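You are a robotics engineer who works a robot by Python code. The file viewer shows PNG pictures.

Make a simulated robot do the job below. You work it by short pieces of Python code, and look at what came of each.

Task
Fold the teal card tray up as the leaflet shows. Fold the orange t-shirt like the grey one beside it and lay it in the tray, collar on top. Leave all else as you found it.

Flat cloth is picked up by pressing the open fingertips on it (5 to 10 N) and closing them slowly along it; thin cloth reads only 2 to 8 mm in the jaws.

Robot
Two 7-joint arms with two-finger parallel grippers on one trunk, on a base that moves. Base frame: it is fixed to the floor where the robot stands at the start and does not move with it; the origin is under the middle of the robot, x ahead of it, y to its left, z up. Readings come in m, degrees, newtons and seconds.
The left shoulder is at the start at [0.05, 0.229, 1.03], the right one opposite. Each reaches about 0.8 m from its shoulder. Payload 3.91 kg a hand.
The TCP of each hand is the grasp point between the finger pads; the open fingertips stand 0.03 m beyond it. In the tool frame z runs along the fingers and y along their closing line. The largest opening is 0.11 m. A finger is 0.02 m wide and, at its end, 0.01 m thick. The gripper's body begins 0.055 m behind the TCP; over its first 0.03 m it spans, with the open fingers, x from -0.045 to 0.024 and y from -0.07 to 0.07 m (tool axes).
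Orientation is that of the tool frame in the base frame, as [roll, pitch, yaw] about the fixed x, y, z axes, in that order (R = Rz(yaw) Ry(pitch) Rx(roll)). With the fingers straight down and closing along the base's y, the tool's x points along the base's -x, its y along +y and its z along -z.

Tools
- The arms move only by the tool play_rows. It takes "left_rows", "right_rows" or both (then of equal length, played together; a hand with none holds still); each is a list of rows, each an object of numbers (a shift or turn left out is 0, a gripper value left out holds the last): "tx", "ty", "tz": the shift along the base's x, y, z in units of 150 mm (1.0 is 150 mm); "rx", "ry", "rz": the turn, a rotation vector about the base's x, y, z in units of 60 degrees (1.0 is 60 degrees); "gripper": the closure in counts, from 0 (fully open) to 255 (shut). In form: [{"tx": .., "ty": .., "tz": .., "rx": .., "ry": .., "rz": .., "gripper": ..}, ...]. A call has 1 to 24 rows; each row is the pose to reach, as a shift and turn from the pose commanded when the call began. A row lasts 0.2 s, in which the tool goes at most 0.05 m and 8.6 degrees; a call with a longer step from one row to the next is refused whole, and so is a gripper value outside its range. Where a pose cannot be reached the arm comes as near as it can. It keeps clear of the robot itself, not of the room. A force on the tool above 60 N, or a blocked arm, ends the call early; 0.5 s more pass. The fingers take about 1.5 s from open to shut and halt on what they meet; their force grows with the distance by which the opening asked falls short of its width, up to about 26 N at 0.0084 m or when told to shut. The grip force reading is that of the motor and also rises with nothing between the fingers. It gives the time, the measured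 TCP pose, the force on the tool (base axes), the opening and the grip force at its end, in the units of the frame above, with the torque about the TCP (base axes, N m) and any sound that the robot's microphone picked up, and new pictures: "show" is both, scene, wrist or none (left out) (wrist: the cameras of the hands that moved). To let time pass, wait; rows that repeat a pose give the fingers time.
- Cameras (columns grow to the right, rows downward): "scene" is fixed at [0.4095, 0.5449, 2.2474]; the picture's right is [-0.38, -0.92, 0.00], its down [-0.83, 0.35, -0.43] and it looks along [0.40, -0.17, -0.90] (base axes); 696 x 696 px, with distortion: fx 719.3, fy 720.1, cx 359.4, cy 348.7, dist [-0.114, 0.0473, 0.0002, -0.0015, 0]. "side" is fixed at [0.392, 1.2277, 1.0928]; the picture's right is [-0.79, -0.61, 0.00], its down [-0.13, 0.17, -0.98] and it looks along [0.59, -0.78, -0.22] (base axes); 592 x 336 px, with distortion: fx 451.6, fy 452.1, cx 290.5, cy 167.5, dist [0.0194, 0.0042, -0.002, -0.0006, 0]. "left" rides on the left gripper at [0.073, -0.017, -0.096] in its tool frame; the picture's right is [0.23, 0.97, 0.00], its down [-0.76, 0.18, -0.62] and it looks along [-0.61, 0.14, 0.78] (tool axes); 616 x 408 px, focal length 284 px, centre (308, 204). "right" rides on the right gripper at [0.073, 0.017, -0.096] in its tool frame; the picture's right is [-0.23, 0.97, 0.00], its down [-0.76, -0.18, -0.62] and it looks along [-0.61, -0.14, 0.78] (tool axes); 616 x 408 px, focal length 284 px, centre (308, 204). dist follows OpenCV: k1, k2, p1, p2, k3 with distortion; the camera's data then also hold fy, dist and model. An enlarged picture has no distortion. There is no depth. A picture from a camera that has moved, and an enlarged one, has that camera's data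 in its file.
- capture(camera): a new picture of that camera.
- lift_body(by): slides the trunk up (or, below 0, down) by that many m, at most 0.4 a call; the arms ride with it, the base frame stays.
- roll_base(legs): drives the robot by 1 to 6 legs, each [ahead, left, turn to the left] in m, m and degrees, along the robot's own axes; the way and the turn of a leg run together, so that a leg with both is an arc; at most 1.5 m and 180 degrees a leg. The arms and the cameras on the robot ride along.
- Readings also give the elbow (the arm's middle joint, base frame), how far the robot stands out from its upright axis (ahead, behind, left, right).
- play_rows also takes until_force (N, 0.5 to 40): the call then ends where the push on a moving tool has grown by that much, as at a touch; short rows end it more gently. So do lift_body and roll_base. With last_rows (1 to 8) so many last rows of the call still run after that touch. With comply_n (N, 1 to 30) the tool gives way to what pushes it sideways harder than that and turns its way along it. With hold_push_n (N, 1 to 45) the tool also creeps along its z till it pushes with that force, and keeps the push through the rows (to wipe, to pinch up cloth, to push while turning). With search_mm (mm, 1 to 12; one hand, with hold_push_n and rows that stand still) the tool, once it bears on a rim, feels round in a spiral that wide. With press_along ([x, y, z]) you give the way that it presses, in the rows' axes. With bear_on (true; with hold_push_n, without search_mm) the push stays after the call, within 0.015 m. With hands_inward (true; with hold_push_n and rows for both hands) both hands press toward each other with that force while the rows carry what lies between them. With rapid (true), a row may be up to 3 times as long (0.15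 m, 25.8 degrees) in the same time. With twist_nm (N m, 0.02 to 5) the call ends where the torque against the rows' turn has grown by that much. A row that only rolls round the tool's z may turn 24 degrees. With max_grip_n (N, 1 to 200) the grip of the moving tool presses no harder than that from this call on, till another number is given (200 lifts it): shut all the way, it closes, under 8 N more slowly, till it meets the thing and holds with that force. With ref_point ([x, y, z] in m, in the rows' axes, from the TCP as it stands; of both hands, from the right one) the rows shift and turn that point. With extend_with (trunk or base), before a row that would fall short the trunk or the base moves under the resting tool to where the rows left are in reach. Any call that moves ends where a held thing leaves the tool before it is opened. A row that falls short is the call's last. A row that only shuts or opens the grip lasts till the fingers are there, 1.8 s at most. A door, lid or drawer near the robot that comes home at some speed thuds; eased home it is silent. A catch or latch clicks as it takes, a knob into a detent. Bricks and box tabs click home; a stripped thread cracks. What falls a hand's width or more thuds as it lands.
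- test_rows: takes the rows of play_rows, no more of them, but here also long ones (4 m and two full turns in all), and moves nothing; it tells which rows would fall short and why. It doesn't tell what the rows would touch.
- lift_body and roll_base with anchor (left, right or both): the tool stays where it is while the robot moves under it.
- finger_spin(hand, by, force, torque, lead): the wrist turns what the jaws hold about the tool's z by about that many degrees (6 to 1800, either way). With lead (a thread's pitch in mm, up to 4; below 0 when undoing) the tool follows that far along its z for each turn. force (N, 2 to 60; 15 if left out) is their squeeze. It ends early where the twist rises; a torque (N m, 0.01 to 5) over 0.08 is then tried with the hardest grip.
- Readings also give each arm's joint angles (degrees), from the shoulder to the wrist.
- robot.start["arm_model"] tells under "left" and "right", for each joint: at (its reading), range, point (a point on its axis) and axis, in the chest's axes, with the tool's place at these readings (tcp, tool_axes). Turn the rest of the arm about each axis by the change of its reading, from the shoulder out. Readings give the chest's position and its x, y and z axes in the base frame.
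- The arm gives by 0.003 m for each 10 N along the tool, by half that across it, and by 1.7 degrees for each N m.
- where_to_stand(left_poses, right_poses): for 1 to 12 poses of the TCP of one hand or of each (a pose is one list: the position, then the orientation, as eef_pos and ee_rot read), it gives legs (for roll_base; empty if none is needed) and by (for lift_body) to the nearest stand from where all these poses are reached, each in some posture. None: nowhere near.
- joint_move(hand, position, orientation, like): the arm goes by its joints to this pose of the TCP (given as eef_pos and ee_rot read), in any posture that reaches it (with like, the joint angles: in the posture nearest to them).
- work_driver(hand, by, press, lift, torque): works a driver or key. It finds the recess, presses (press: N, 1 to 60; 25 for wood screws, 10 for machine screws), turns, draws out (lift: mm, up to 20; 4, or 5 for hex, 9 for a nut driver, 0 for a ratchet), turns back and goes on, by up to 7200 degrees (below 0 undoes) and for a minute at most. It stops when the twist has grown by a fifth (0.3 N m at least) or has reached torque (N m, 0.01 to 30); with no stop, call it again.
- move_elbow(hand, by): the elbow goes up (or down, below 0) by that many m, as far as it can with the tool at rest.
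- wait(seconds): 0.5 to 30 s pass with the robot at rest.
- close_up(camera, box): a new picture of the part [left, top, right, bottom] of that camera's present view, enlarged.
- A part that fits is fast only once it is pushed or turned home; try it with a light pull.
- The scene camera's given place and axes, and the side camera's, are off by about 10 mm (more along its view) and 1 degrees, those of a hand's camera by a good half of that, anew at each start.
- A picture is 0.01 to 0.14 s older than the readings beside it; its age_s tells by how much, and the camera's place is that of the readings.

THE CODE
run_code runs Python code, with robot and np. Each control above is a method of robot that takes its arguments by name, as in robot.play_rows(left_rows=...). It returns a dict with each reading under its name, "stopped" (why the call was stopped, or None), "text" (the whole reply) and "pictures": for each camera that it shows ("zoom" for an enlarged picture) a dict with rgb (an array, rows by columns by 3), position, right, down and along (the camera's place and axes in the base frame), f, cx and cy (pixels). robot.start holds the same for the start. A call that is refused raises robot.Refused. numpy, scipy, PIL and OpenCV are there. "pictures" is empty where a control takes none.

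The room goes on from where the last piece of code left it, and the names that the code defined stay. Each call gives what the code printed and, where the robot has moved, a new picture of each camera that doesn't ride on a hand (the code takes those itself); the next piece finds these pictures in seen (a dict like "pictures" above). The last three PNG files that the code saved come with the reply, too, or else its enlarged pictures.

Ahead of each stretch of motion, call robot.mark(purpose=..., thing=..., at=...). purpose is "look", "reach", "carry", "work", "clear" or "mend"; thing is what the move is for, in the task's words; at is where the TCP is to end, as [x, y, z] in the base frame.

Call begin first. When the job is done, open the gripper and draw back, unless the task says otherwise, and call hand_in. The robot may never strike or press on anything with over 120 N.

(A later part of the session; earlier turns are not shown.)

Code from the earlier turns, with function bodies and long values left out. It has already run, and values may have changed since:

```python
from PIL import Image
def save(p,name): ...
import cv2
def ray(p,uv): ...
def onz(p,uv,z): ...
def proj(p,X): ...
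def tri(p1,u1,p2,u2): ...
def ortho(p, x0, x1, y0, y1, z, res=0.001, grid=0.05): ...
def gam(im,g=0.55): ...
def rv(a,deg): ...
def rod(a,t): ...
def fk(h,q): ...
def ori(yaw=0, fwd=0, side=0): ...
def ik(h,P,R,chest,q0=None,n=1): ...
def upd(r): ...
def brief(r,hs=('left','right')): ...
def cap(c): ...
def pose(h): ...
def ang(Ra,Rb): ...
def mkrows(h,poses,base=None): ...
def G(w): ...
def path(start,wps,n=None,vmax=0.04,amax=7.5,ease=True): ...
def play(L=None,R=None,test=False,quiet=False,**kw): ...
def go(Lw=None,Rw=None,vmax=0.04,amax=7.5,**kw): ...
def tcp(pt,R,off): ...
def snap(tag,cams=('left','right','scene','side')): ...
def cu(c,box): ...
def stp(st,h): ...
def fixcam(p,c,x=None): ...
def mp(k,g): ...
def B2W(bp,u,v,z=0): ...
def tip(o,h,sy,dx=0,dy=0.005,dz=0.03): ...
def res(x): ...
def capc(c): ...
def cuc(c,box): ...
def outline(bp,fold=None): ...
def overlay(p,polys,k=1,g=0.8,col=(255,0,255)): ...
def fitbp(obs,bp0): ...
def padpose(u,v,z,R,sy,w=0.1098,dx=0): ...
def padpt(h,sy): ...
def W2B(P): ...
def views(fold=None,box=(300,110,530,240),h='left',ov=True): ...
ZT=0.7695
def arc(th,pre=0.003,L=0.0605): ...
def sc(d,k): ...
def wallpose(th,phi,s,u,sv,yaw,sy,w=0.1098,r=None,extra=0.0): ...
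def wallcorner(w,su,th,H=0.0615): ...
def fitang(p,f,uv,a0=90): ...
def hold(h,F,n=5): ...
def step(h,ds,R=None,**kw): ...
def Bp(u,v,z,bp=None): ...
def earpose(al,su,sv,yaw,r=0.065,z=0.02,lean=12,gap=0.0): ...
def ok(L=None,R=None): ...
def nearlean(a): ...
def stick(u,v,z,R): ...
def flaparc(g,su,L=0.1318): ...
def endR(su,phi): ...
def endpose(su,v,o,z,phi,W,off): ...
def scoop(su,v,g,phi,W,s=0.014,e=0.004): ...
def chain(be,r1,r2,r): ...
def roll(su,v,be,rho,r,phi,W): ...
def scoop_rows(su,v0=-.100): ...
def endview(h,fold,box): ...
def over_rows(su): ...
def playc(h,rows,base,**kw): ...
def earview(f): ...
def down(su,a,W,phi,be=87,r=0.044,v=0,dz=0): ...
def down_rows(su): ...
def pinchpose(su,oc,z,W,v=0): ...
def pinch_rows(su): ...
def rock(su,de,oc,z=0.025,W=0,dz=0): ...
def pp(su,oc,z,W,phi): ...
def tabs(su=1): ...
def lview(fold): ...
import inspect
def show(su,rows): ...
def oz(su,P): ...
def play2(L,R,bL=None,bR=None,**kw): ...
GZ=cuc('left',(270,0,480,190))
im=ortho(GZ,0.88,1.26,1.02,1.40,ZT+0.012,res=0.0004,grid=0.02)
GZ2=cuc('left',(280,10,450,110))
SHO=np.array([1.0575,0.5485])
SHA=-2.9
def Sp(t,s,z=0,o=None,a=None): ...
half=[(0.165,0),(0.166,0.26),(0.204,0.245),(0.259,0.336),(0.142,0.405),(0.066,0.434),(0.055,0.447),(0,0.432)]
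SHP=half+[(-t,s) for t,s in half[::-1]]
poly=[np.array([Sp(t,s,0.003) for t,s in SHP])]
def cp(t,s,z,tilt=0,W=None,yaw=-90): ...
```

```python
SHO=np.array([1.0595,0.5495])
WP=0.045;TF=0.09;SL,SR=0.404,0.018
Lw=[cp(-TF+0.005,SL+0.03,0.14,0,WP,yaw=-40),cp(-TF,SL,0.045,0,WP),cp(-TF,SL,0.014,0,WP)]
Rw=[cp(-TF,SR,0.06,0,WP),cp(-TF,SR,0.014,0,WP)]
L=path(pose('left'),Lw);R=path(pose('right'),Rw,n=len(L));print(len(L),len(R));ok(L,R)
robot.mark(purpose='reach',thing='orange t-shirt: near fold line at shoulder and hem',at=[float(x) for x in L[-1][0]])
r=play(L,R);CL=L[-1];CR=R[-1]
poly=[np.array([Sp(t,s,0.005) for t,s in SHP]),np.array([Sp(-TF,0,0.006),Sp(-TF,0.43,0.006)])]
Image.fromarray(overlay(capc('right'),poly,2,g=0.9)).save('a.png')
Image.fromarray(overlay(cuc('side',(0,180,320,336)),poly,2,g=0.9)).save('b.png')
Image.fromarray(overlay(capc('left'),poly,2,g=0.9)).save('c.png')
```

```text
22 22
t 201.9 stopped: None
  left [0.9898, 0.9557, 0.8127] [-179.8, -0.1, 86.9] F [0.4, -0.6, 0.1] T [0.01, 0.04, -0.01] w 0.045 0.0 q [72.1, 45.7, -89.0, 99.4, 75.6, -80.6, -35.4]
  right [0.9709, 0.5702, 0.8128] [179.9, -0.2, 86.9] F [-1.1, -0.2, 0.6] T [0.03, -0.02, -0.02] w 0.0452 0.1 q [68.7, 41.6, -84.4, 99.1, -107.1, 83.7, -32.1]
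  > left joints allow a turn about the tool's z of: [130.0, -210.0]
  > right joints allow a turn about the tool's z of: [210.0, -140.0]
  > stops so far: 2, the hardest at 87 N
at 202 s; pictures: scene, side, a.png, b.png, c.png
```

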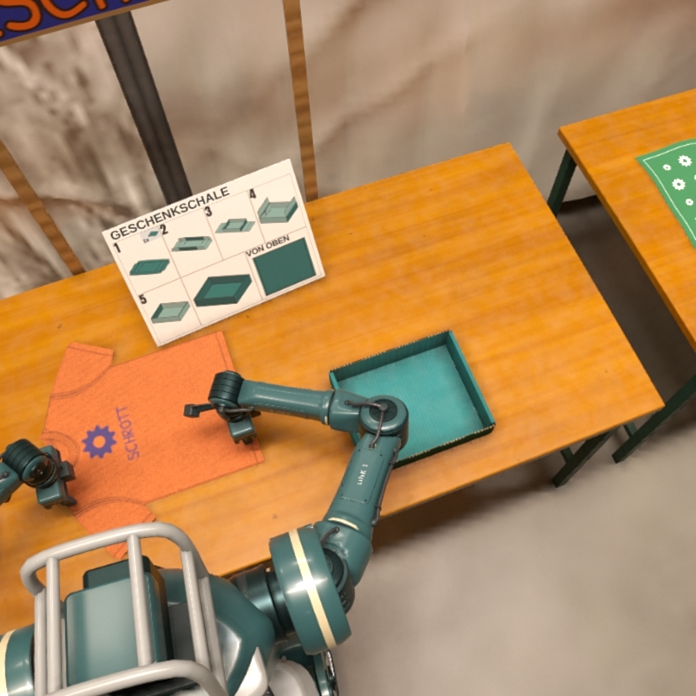

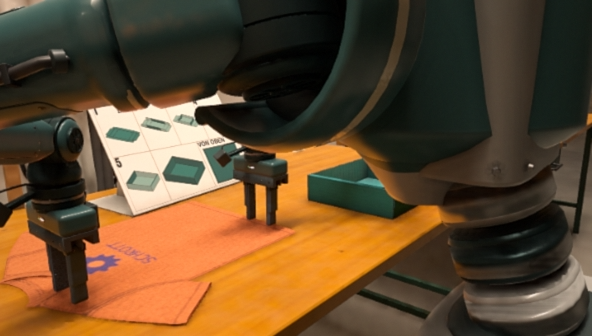

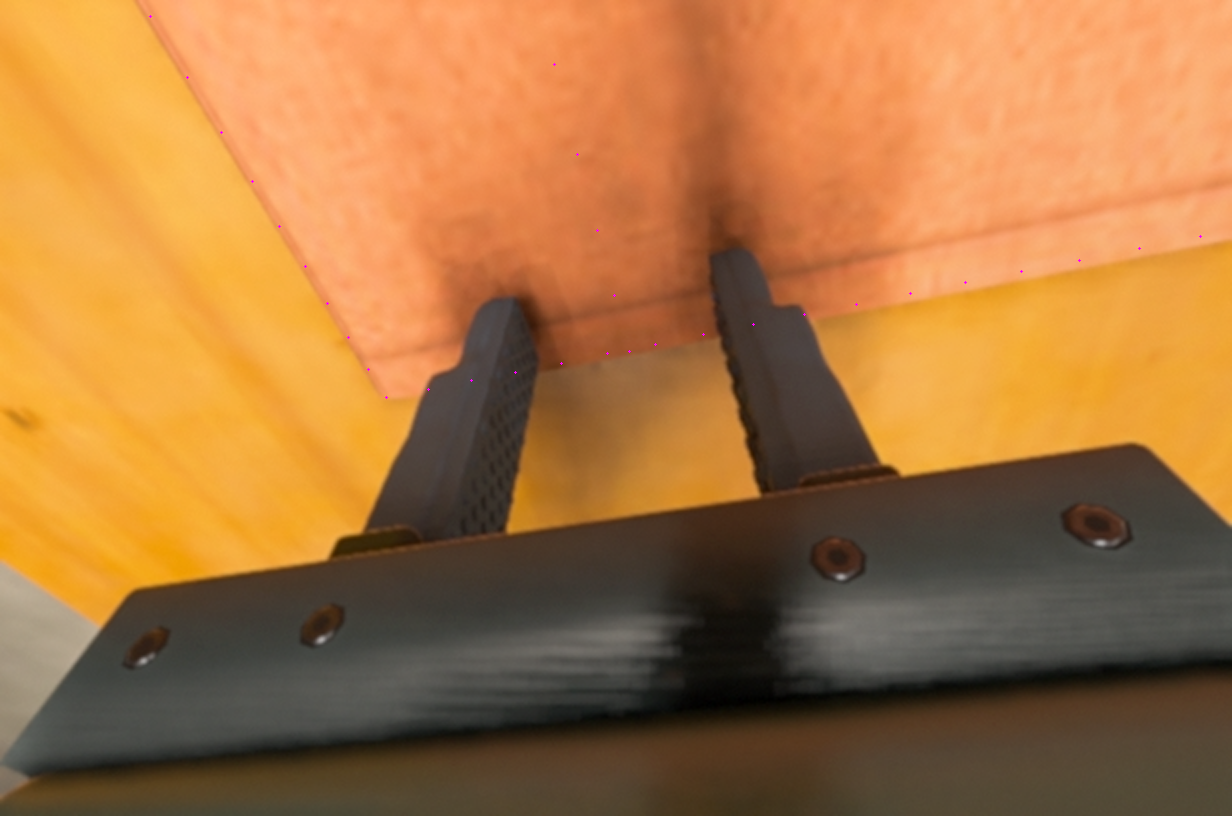

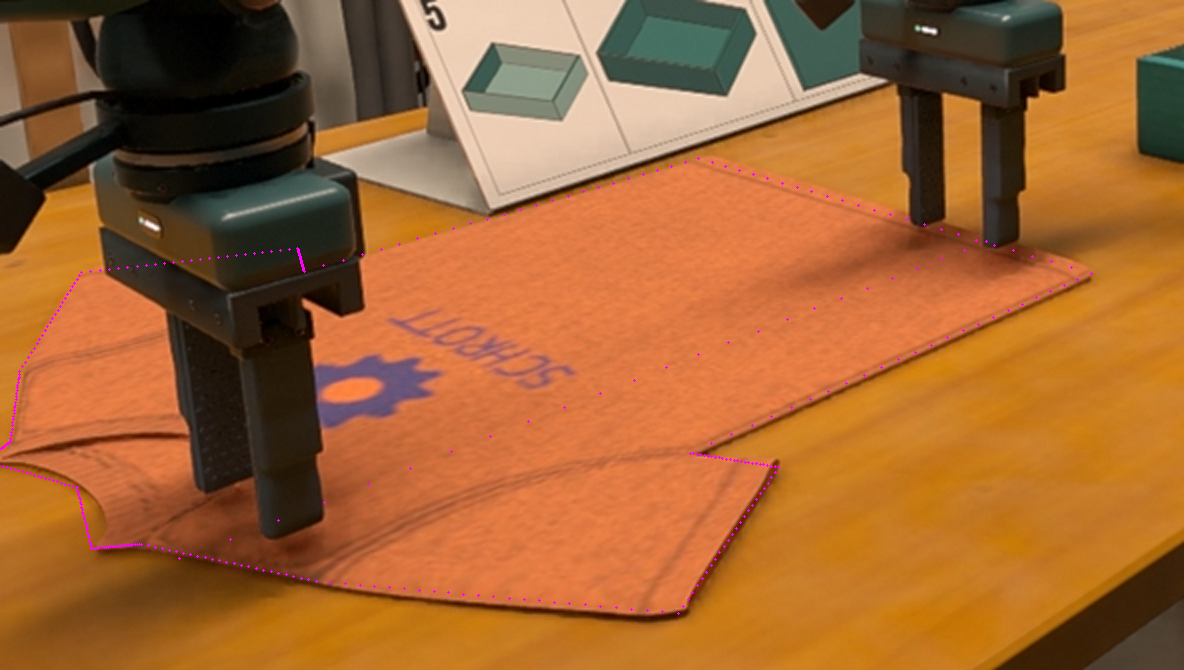

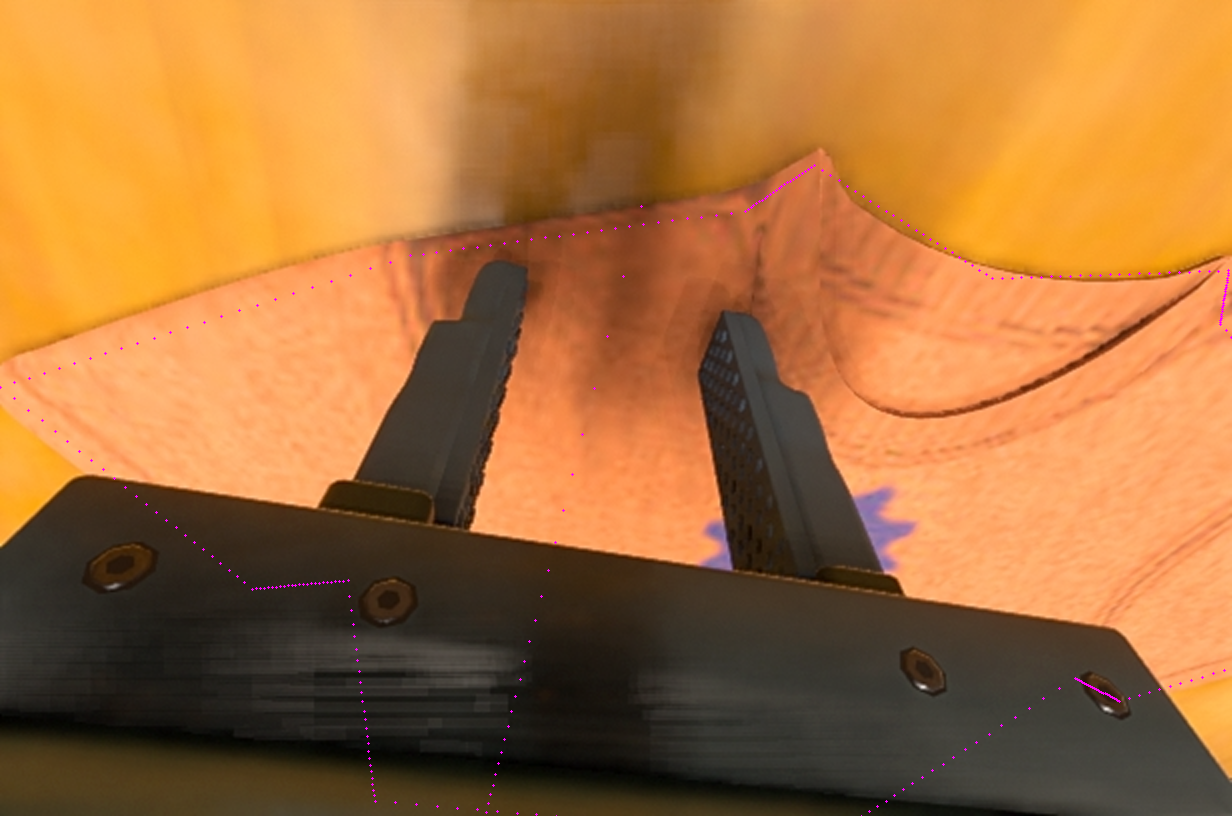

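```python
SL=0.408
def pinch(Lp,Rp,W0,F=8,n=10,lead=4):
    ws=[W0]*lead+list(np.linspace(W0,0,n+1)[1:])+[0,0]
    a={}
    for h in('left','right'):
        if (Lp if h=='left' else Rp): a[h+'_rows']=[dict(gripper=float(round(G(w)))) for w in ws]
    r=upd(robot.play_rows(**a,hold_push_n=F,max_grip_n=200));brief(r);return r
L=[cp(-TF,SL,0.007,0,WP),cp(-TF,SL,0.002,0,WP)];R=[cp(-TF,SR,0.007,0,WP),cp(-TF,SR,0.002,0,WP)]
robot.mark(purpose='reach',thing='orange t-shirt: pinch the near fold line',at=[float(x) for x in L[-1][0]])
r=play2(L,R,CL,CR)
r=pinch(True,True,WP)
def cv3(box=(0,170,320,336)):
    Image.fromarray(overlay(capc('right'),[],2,g=0.9)).save('a.png')
    Image.fromarray(overlay(cuc('side',box),[],2,g=0.9)).save('b.png')
    Image.fromarray(overlay(capc('left'),[],2,g=0.9)).save('c.png')
cv3()
```

```text
t 202.6 stopped: None
  left [0.9912, 0.9611, 0.8016] [179.9, -0.1, 86.8] F [0.4, 1.4, 3.0] T [0.02, -0.04, -0.01] w 0.045 0.1 q [72.5, 46.0, -91.1, 98.6, 75.6, -78.4, -35.9]
  right [0.97, 0.5716, 0.8033] [179.8, -0.2, 86.9] F [0.4, -0.4, 3.0] T [0.0, -0.01, 0.0] w 0.0452 0.0 q [67.8, 41.3, -84.9, 98.3, -108.0, 82.6, -32.4]
  > left joints allow a turn about the tool's z of: [130.0, -210.0]
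  > right joints allow a turn about the tool's z of: [210.0, -140.0]
  > stops so far: 2, the hardest at 87 N
t 212.7 stopped: None
  left [0.9918, 0.9603, 0.8034] [179.6, 0.2, 87.0] F [-1.2, 0.2, 10.1] T [0.01, 0.0, -0.03] w 0.0051 2.5 q [72.1, 46.0, -90.7, 98.5, 75.4, -78.3, -36.0]
  right [0.971, 0.5715, 0.8019] [179.8, -0.2, 87.0] F [-0.6, 1.0, 8.5] T [-0.05, 0.02, 0.01] w 0.0052 5.0 q [67.8, 41.1, -84.8, 98.0, -108.1, 82.7, -32.5]
  > left joints allow a turn about the tool's z of: [130.0, -210.0]
  > right joints allow a turn about the tool's z of: [210.0, -140.0]
  > stops so far: 2, the hardest at 87 N
at 213 s; pictures: scene, side, a.png, b.png, c.png
```

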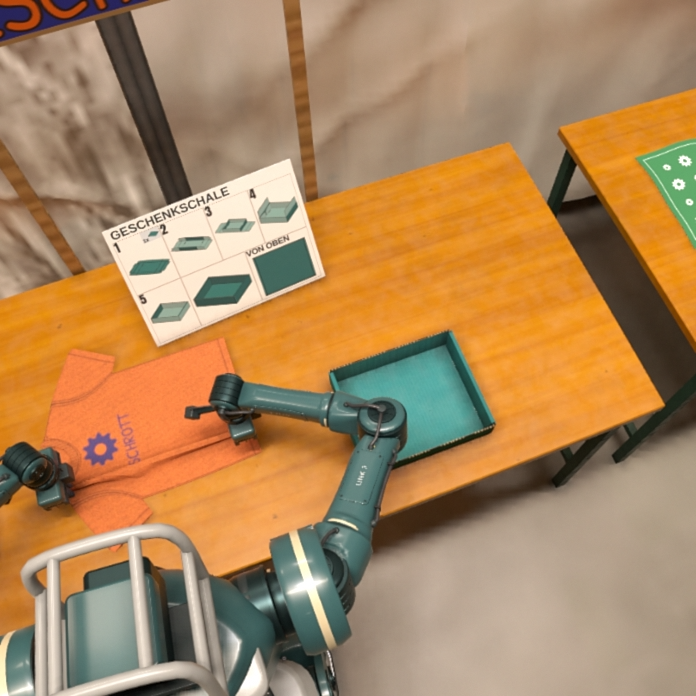

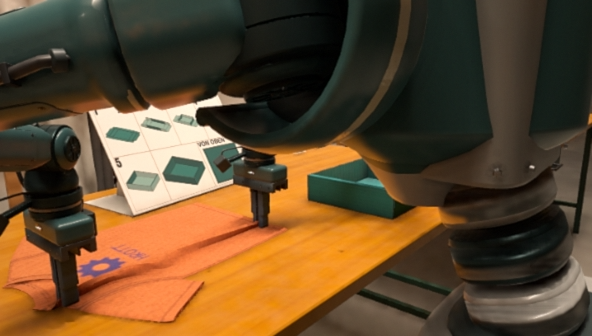

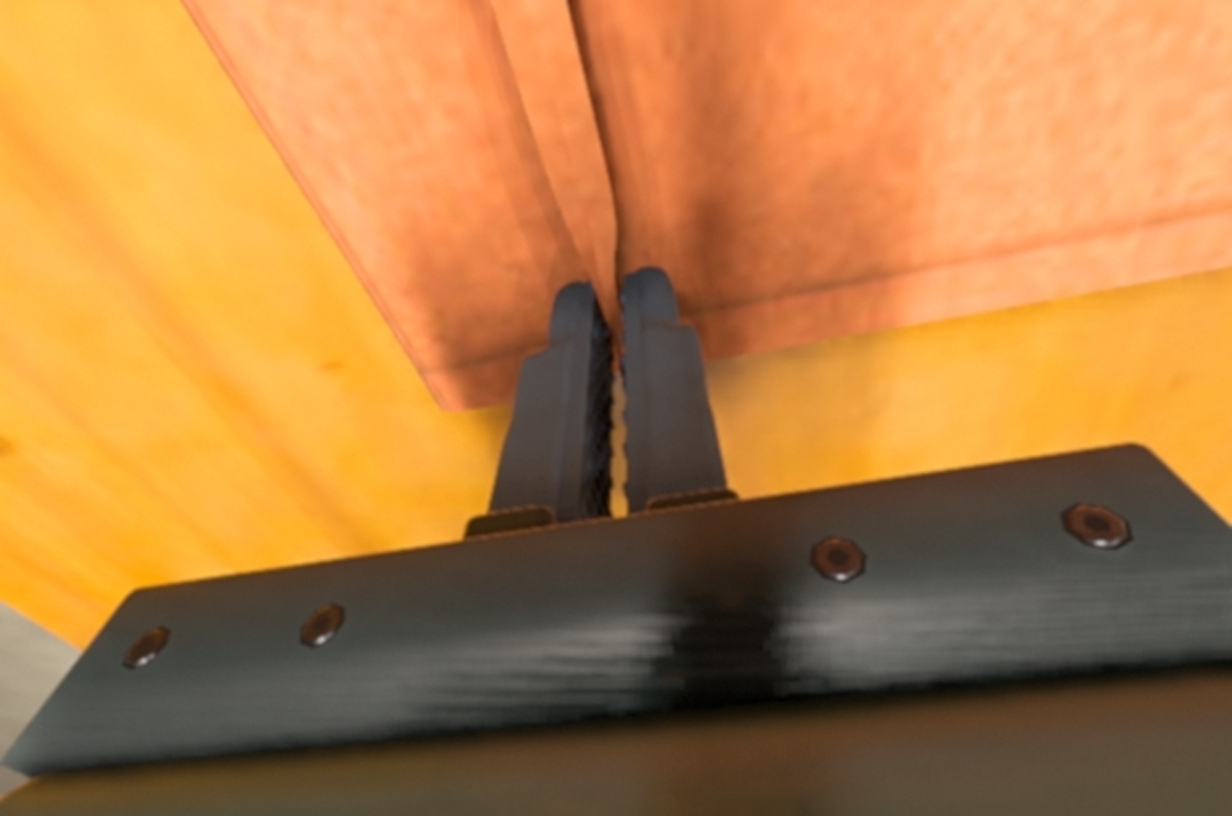

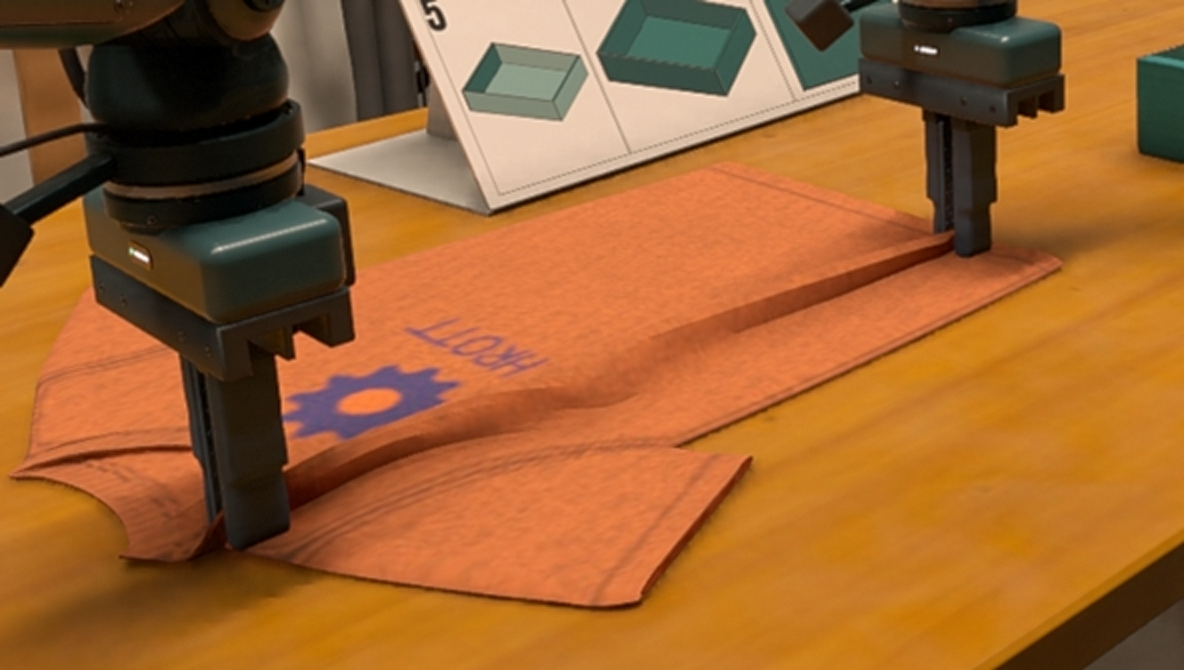

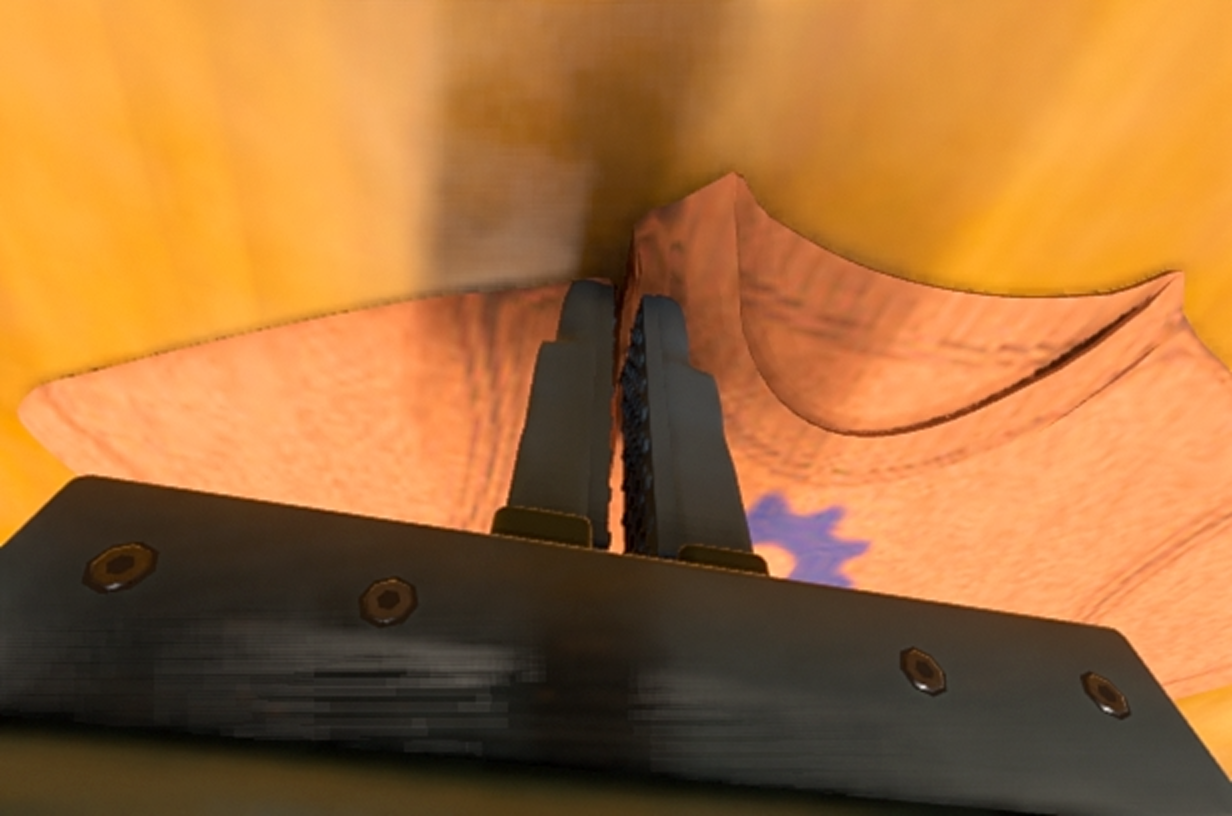

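```python
def both(wps,sl,sr): return [cp(t,sl,z,ti,0) for t,z,ti in wps],[cp(t,sr,z,ti,0) for t,z,ti in wps]
Lw,Rw=both([(-TF,0.012,0),(-TF+0.02,0.045,0),(-TF+0.085,0.115,0),(-TF+0.14,0.178,0)],SL+0.002,SR-0.002)
L=path(pose('left'),Lw,vmax=0.02);R=path(pose('right'),Rw,n=len(L));print(len(L));ok(L,R)
robot.mark(purpose='work',thing='orange t-shirt: fold the near side under',at=[float(x) for x in L[-1][0]])
r=play(L,R);CL=L[-1];CR=R[-1]
cv3((0,100,400,336))
```

```text
14
t 216.0 stopped: None
  left [1.1282, 0.9563, 0.973] [-179.9, -0.2, 87.0] F [-0.1, -0.8, -0.8] T [-0.03, 0.03, 0.01] w 0.0051 3.1 q [89.7, 28.2, -82.4, 61.2, 86.1, -96.8, -57.4]
  right [1.1098, 0.5625, 0.9733] [-179.6, 0.1, 87.0] F [-0.8, 0.5, -0.4] T [0.03, 0.01, 0.03] w 0.0044 4.0 q [87.7, 23.7, -78.0, 59.9, -97.3, 98.9, -54.4]
  > left joints allow a turn about the tool's z of: [110.0, -230.0]
  > right joints allow a turn about the tool's z of: [230.0, -110.0]
  > stops so far: 2, the hardest at 87 N
at 217 s; pictures: scene, side, a.png, b.png, c.png
```

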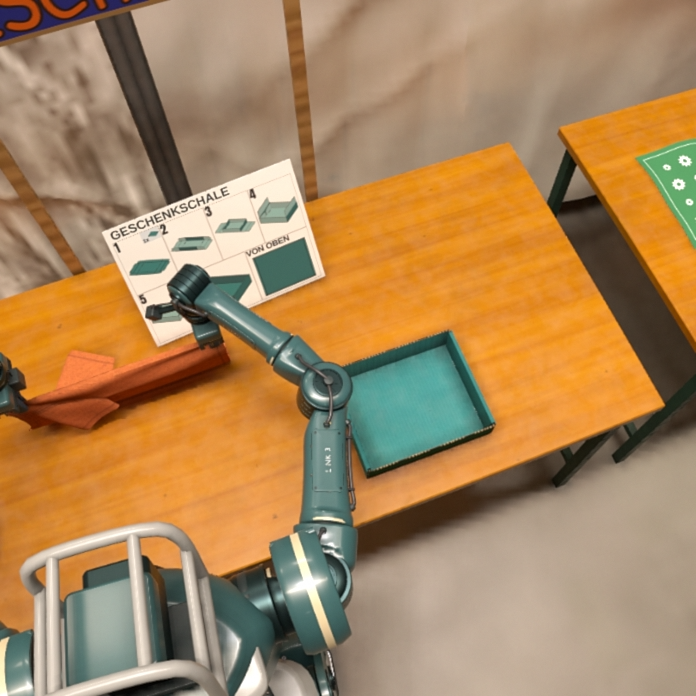

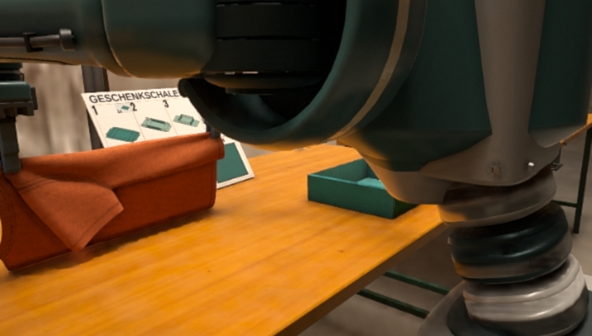

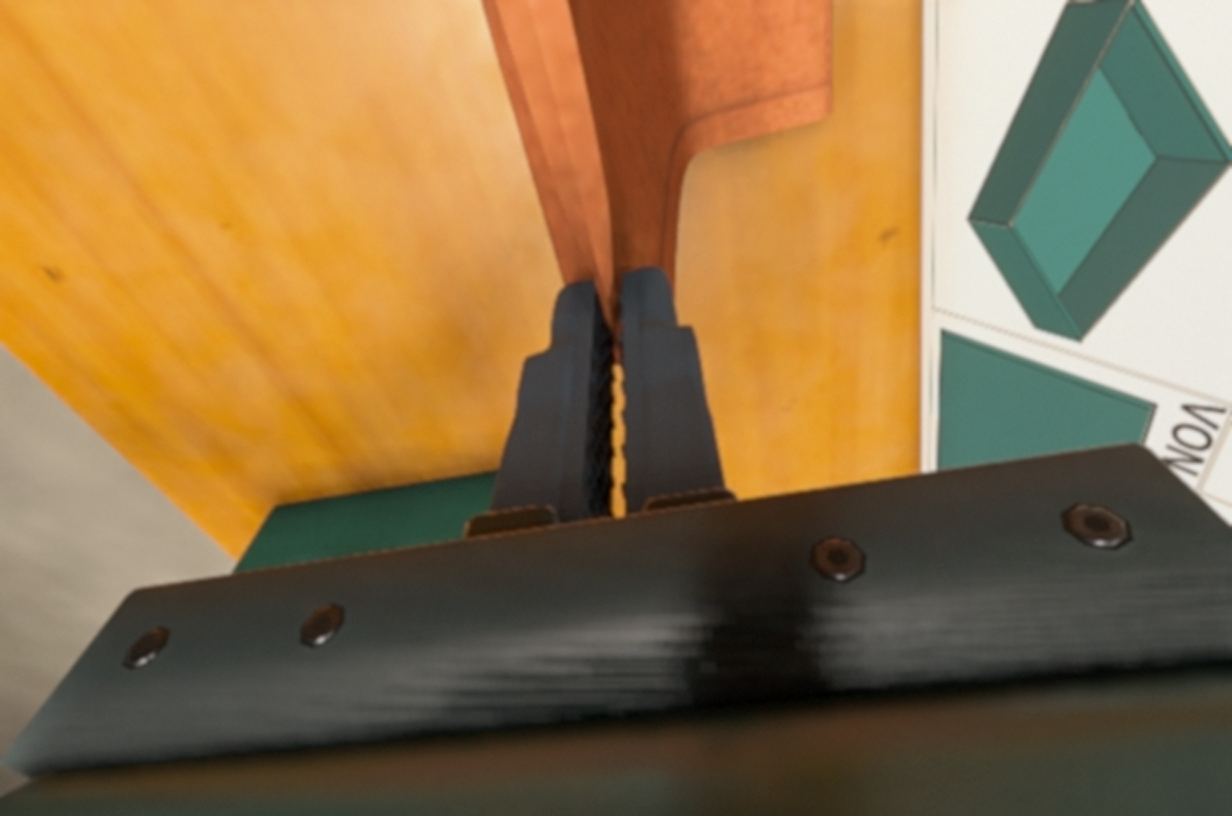

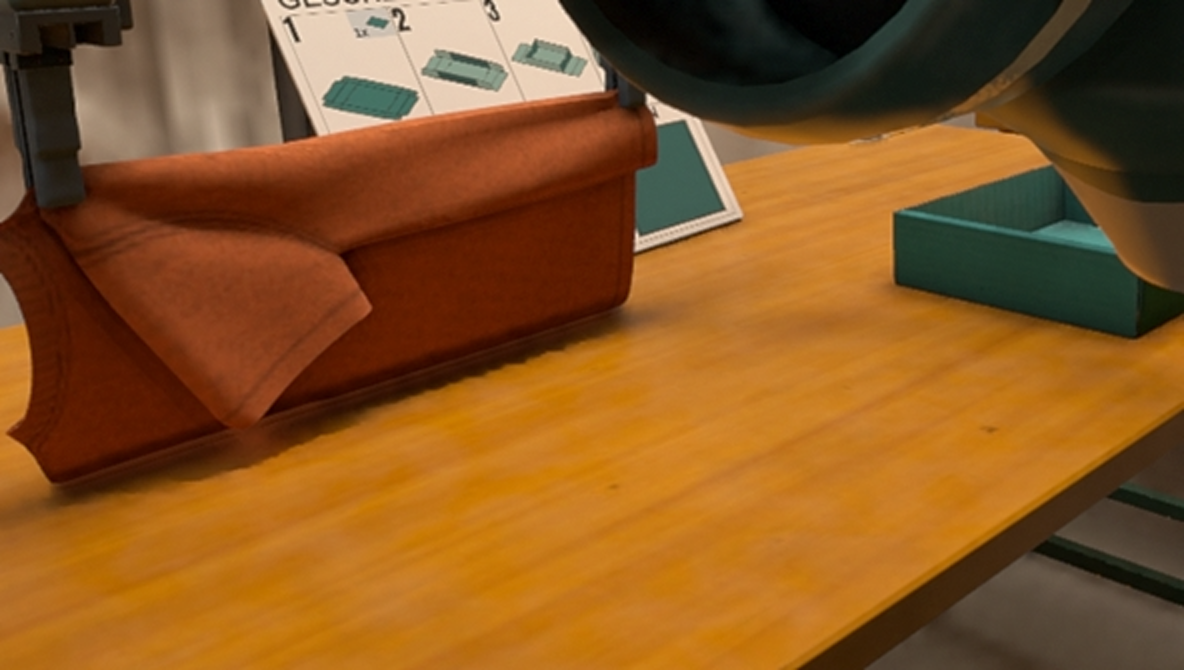

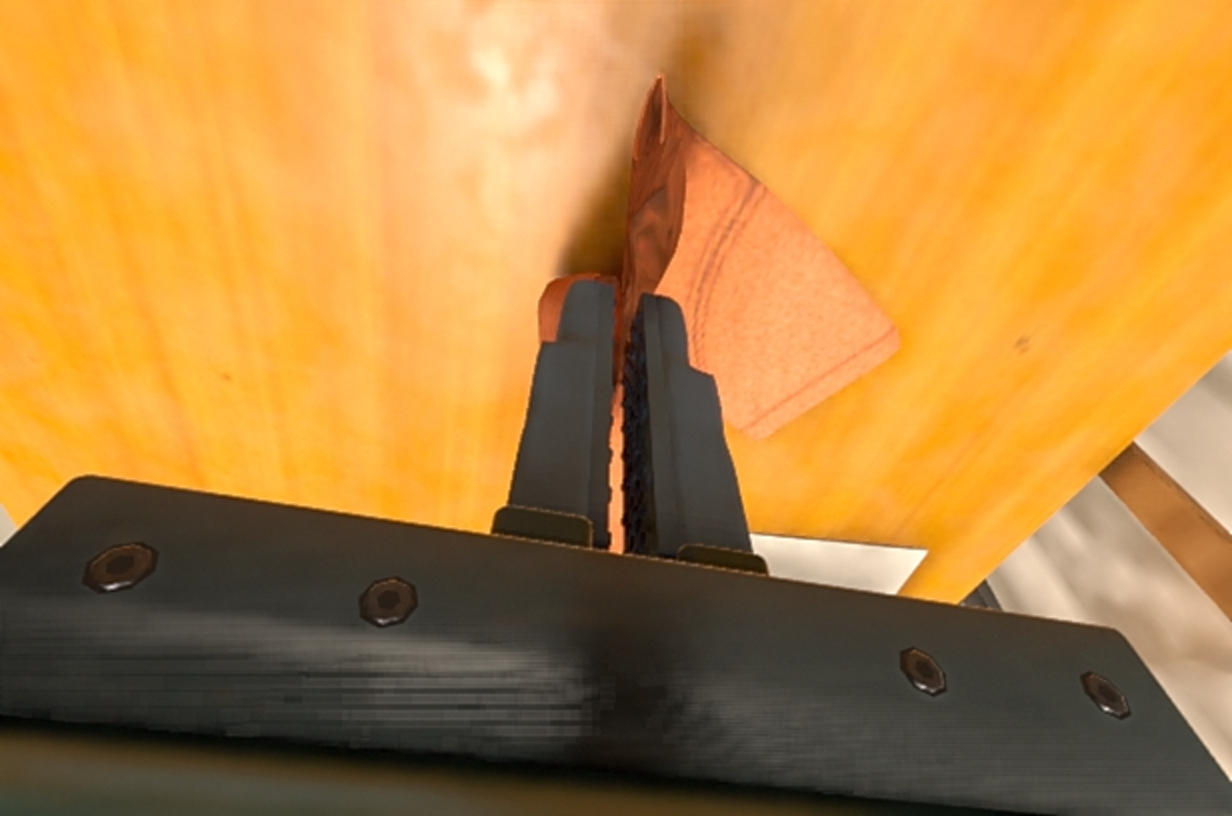

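```python
A=cuc('scene',[0,290,240,460]);B=cuc('side',(0,100,400,336))
Image.fromarray(overlay(A,[],1.6,g=0.8)).save('a.png');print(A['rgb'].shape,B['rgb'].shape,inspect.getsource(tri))
def W2S(P):
    v=rv([0,0,1],-SHA)@np.array([P[0]-SHO[0],P[1]-SHO[1],0]);return np.array([v[0],v[1],P[2]-ZT])
Image.fromarray(overlay(cuc('right',(200,0,440,160)),[],2,g=0.9)).save('b.png')
```

```text
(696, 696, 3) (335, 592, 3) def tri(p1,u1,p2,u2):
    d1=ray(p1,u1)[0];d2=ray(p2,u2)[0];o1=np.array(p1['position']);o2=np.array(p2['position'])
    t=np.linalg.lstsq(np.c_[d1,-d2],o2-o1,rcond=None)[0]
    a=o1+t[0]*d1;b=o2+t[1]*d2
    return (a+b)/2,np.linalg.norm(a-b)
at 217 s; pictures: a.png, b.png
```

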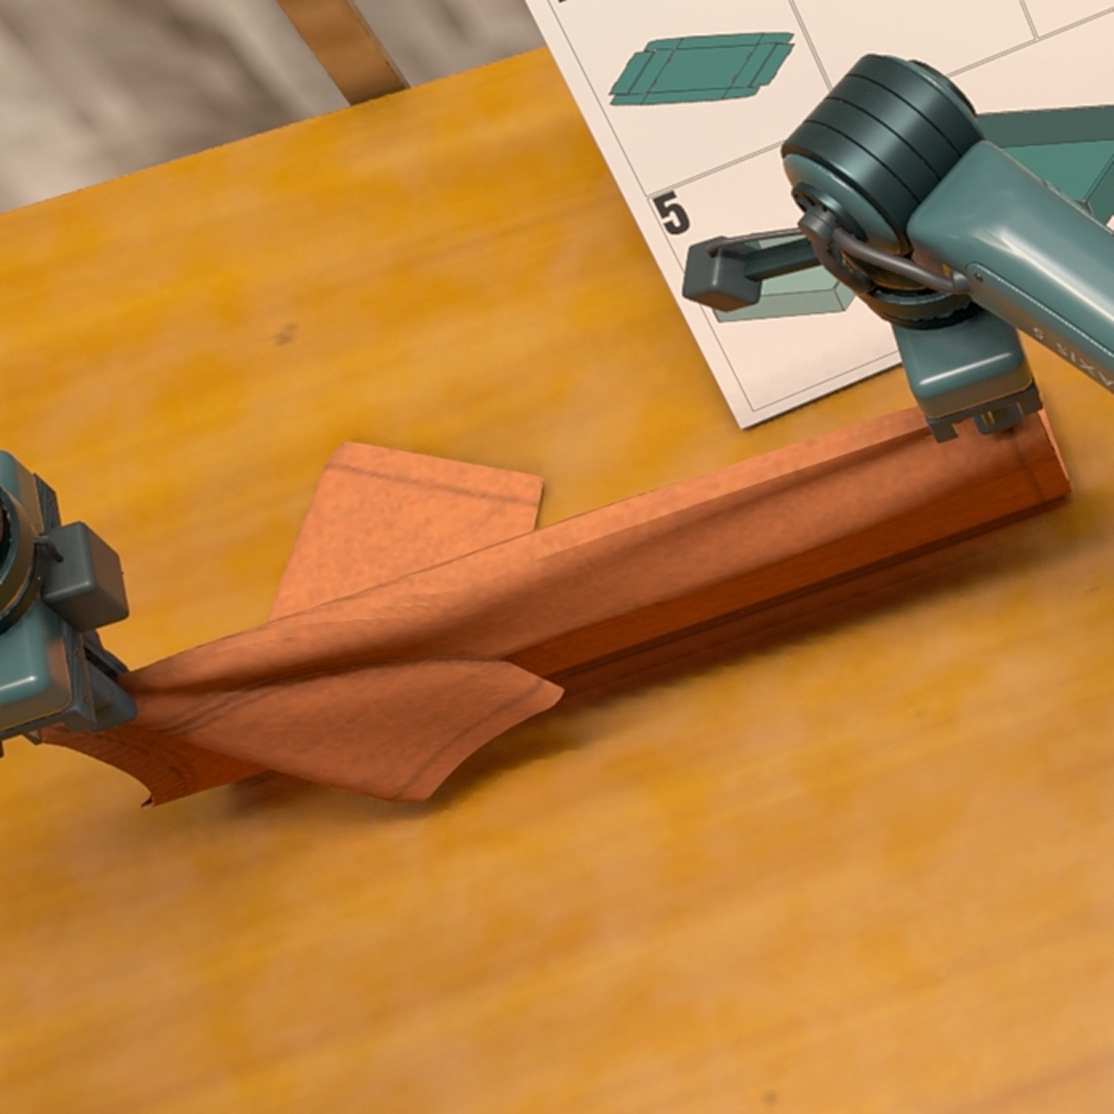

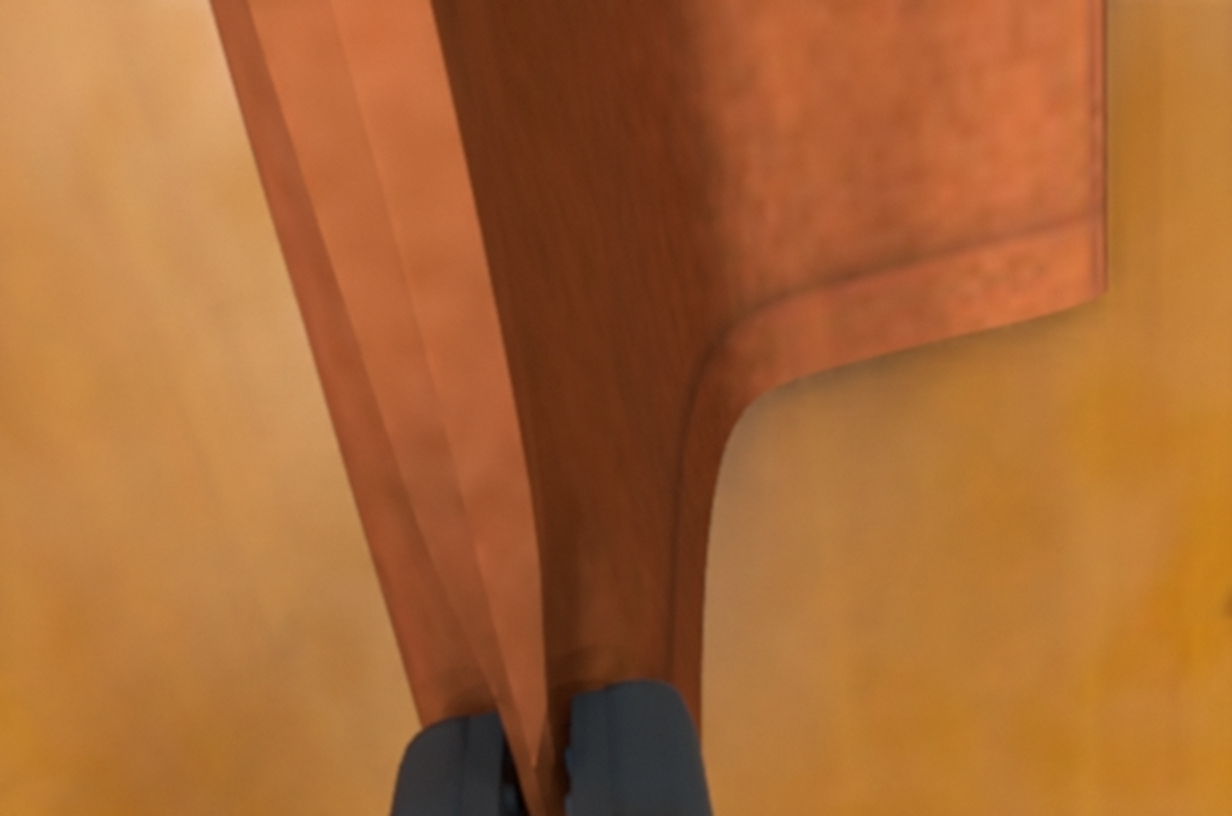

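```python
for n,a,b in [('sleeve top tip',(420,800),(240,428)),('sleeve low tip',(564,692),(371,309)),('armpit',(522,667),(340,254)),('collar far tip',(143,806),(8,433))]:
    P,e=tri(A,np.array([a])/1.6,B,np.array([b])/2);print(n,W2S(P).round(3),round(e,4))
print(W2S(pose('left')[0]),W2S(pose('right')[0]))
```

```text
sleeve top tip [0.026 0.334 0.026] 0.0046
sleeve low tip [0.029 0.246 0.077] 0.0004
armpit [0.033 0.257 0.113] 0.0074
collar far tip [0.054 0.444 0.053] 0.0007
[0.048  0.4098 0.2035] [0.0496 0.0155 0.2038]
at 217 s; pictures: none, as the robot has not moved
```

```python
Lw,Rw=both([(0.03,0.155,3),(-0.04,0.10,12),(-0.085,0.066,18),(-0.13,0.036,23),(-0.168,0.013,25)],SL+0.002,SR-0.002)
L=path(CL,Lw,vmax=0.02);R=path(CR,Rw,n=len(L));print(len(L));ok(L,R)
robot.mark(purpose='work',thing='orange t-shirt: fold the near side under',at=[float(x) for x in L[-1][0]])
r=play2(L,R,CL,CR);CL=L[-1];CR=R[-1]
cv3((0,170,400,336))
```

```text
17
t 220.4 stopped: None
  left [0.898, 0.9688, 0.8052] [155.5, -0.1, 87.2] F [-0.1, -1.1, 0.4] T [-0.06, 0.03, -0.02] w 0.0051 3.1 q [62.6, 61.5, -96.5, 133.0, 34.0, -72.9, -7.8]
  right [0.88, 0.5743, 0.8048] [155.4, 0.2, 87.2] F [0.6, 1.4, -0.3] T [0.04, 0.03, 0.0] w 0.0044 3.3 q [58.7, 54.1, -91.7, 132.1, -146.6, 79.5, -5.8]
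  > left joints allow a turn about the tool's z of: [190.0, -260.0]
  > right joints allow a turn about the tool's z of: [210.0, -200.0]
  > stops so far: 2, the hardest at 87 N
at 221 s; pictures: scene, side, a.png, b.png, c.png
```

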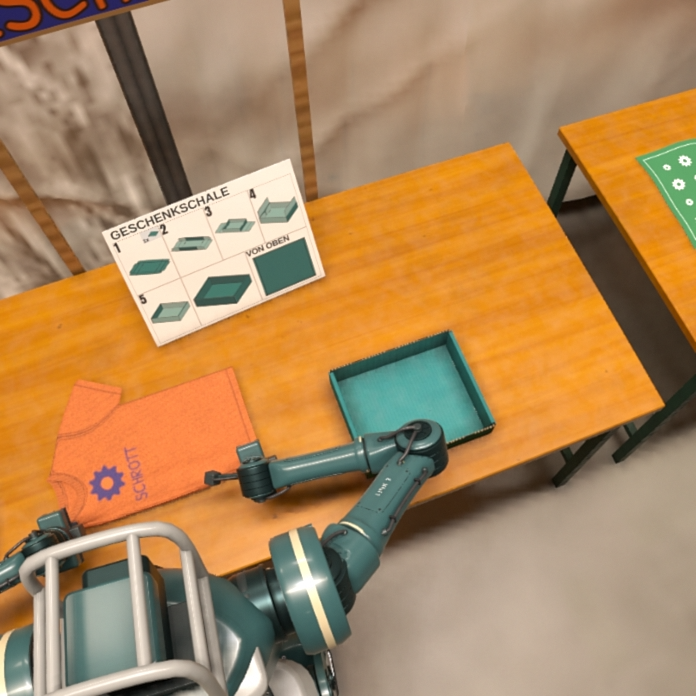

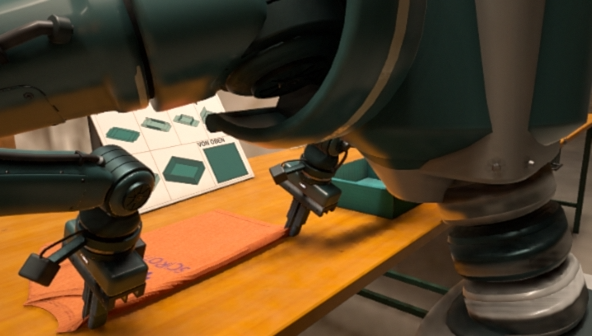

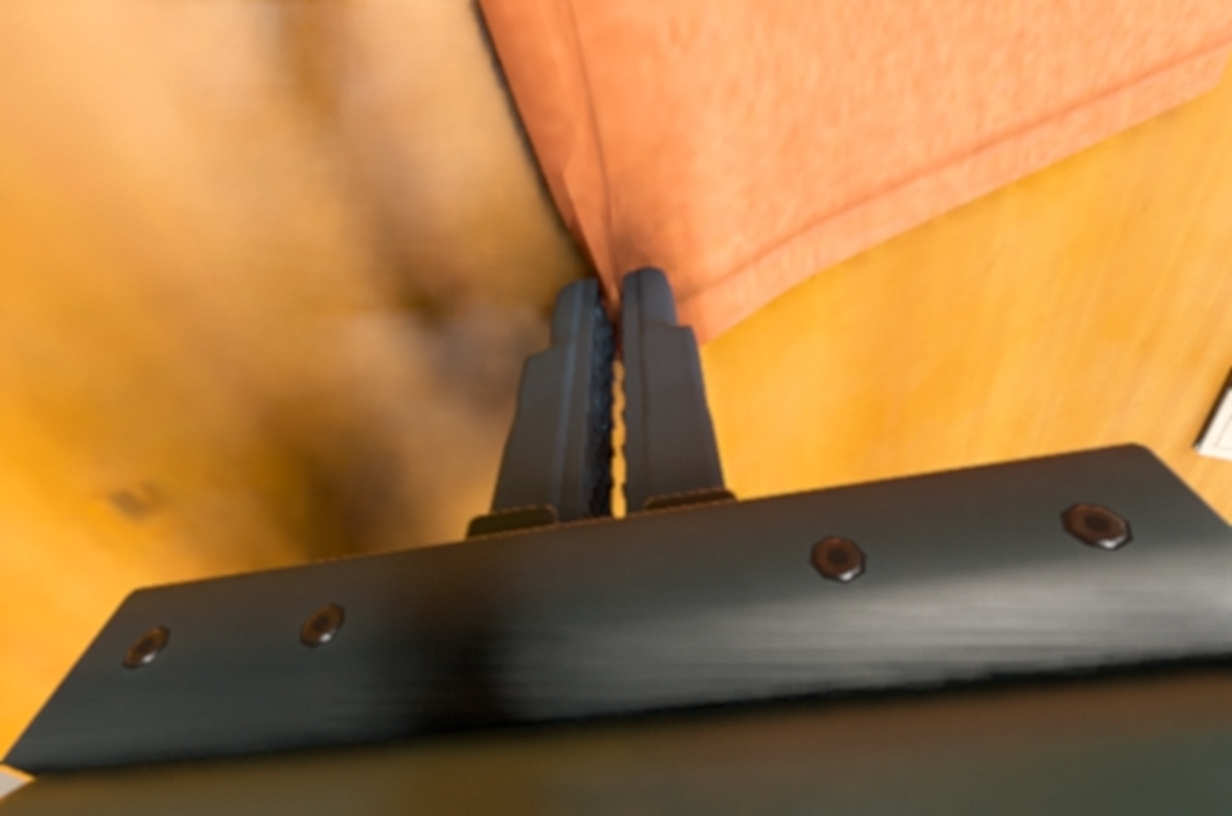

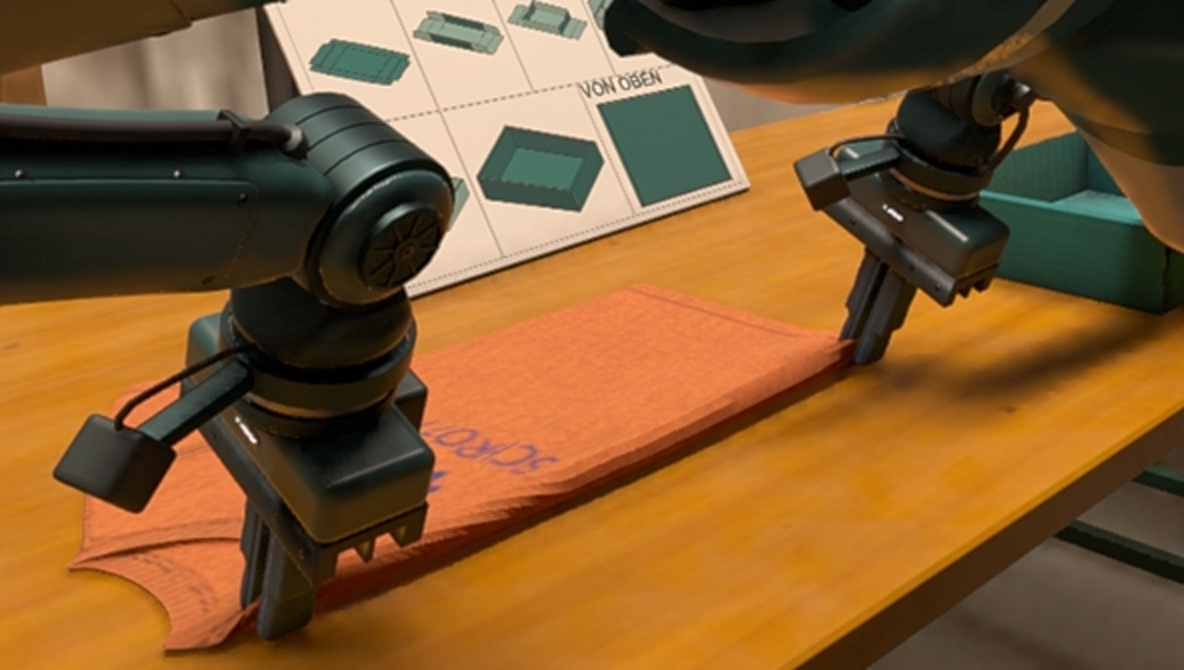

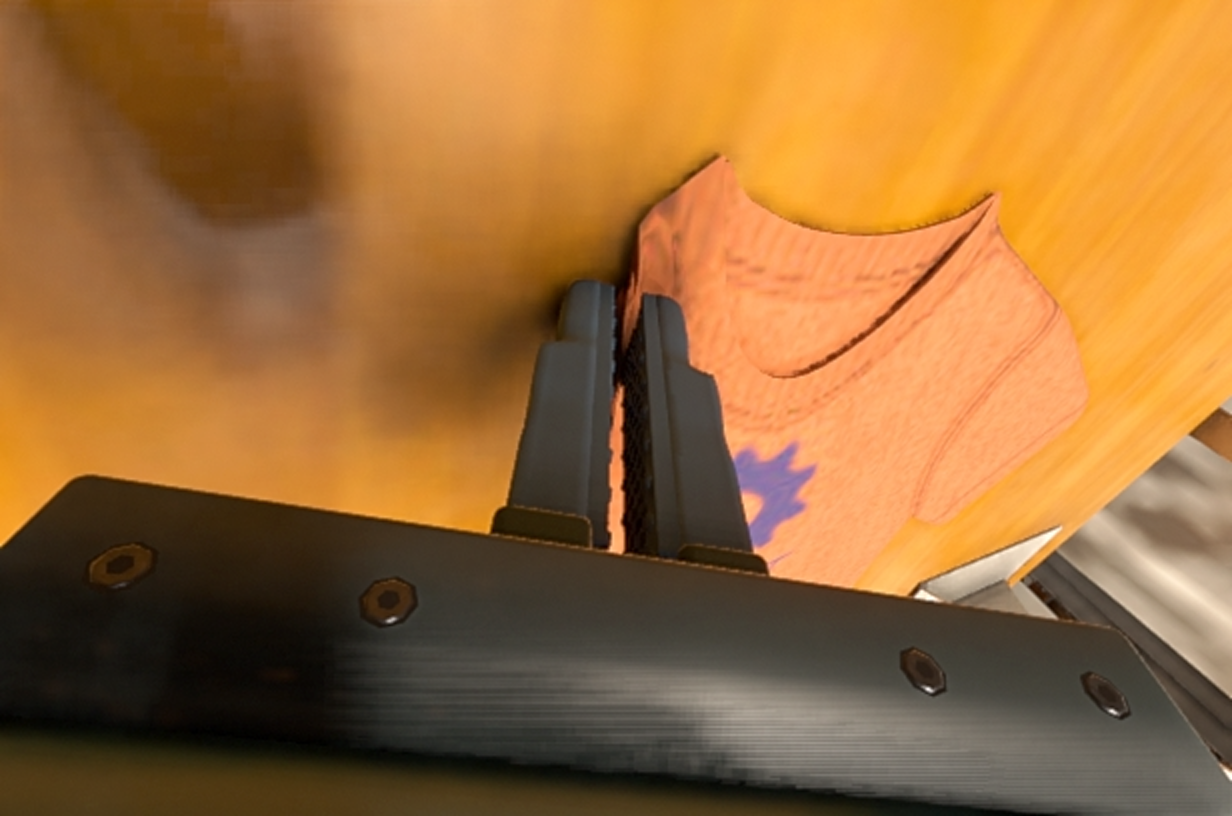

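```python
def sortho(p,z=0.006,t0=-0.27,t1=0.27,s0=-0.06,s1=0.52,res=0.0005,grid=0.02,o=None,a=None):
    ts=np.arange(t1,t0,-res);ss=np.arange(s1,s0,-res);T,S=np.meshgrid(ts,ss,indexing='ij')
    o=SHO if o is None else o;a=np.radians(SHA if a is None else a)
    P=np.c_[o[0]+T.ravel()*np.cos(a)-S.ravel()*np.sin(a),o[1]+T.ravel()*np.sin(a)+S.ravel()*np.cos(a),np.full(T.size,ZT+z)]
    uv=proj(p,P);uv[(P-p['position'])@p['along']<0.01]=-10
    im=np.ascontiguousarray(cv2.remap(p['rgb'],uv[:,0].reshape(T.shape).astype(np.float32),uv[:,1].reshape(T.shape).astype(np.float32),cv2.INTER_CUBIC));ov=im.copy()
    for g in np.arange(np.ceil(t0/grid)*grid,t1,grid):
        r=int(round((t1-g)/res));cv2.line(ov,(0,r),(im.shape[1],r),(255,255,255),1)
        for q in(im,ov): cv2.putText(q,'%.2f'%g,(2,r-2),0,0.4,(0,255,255),1)
    for g in np.arange(np.ceil(s0/grid)*grid,s1,grid):
        r=int(round((s1-g)/res));cv2.line(ov,(r,0),(r,im.shape[0]),(255,255,255),1)
        for q in(im,ov): cv2.putText(q,'%.2f'%g,(r+2,12),0,0.4,(0,255,255),1)
    return cv2.addWeighted(ov,0.25,im,0.75,0)
Image.fromarray(sortho(cuc('scene',[20,330,280,590]))).save('a.png')
```

```text
at 221 s; pictures: a.png
```

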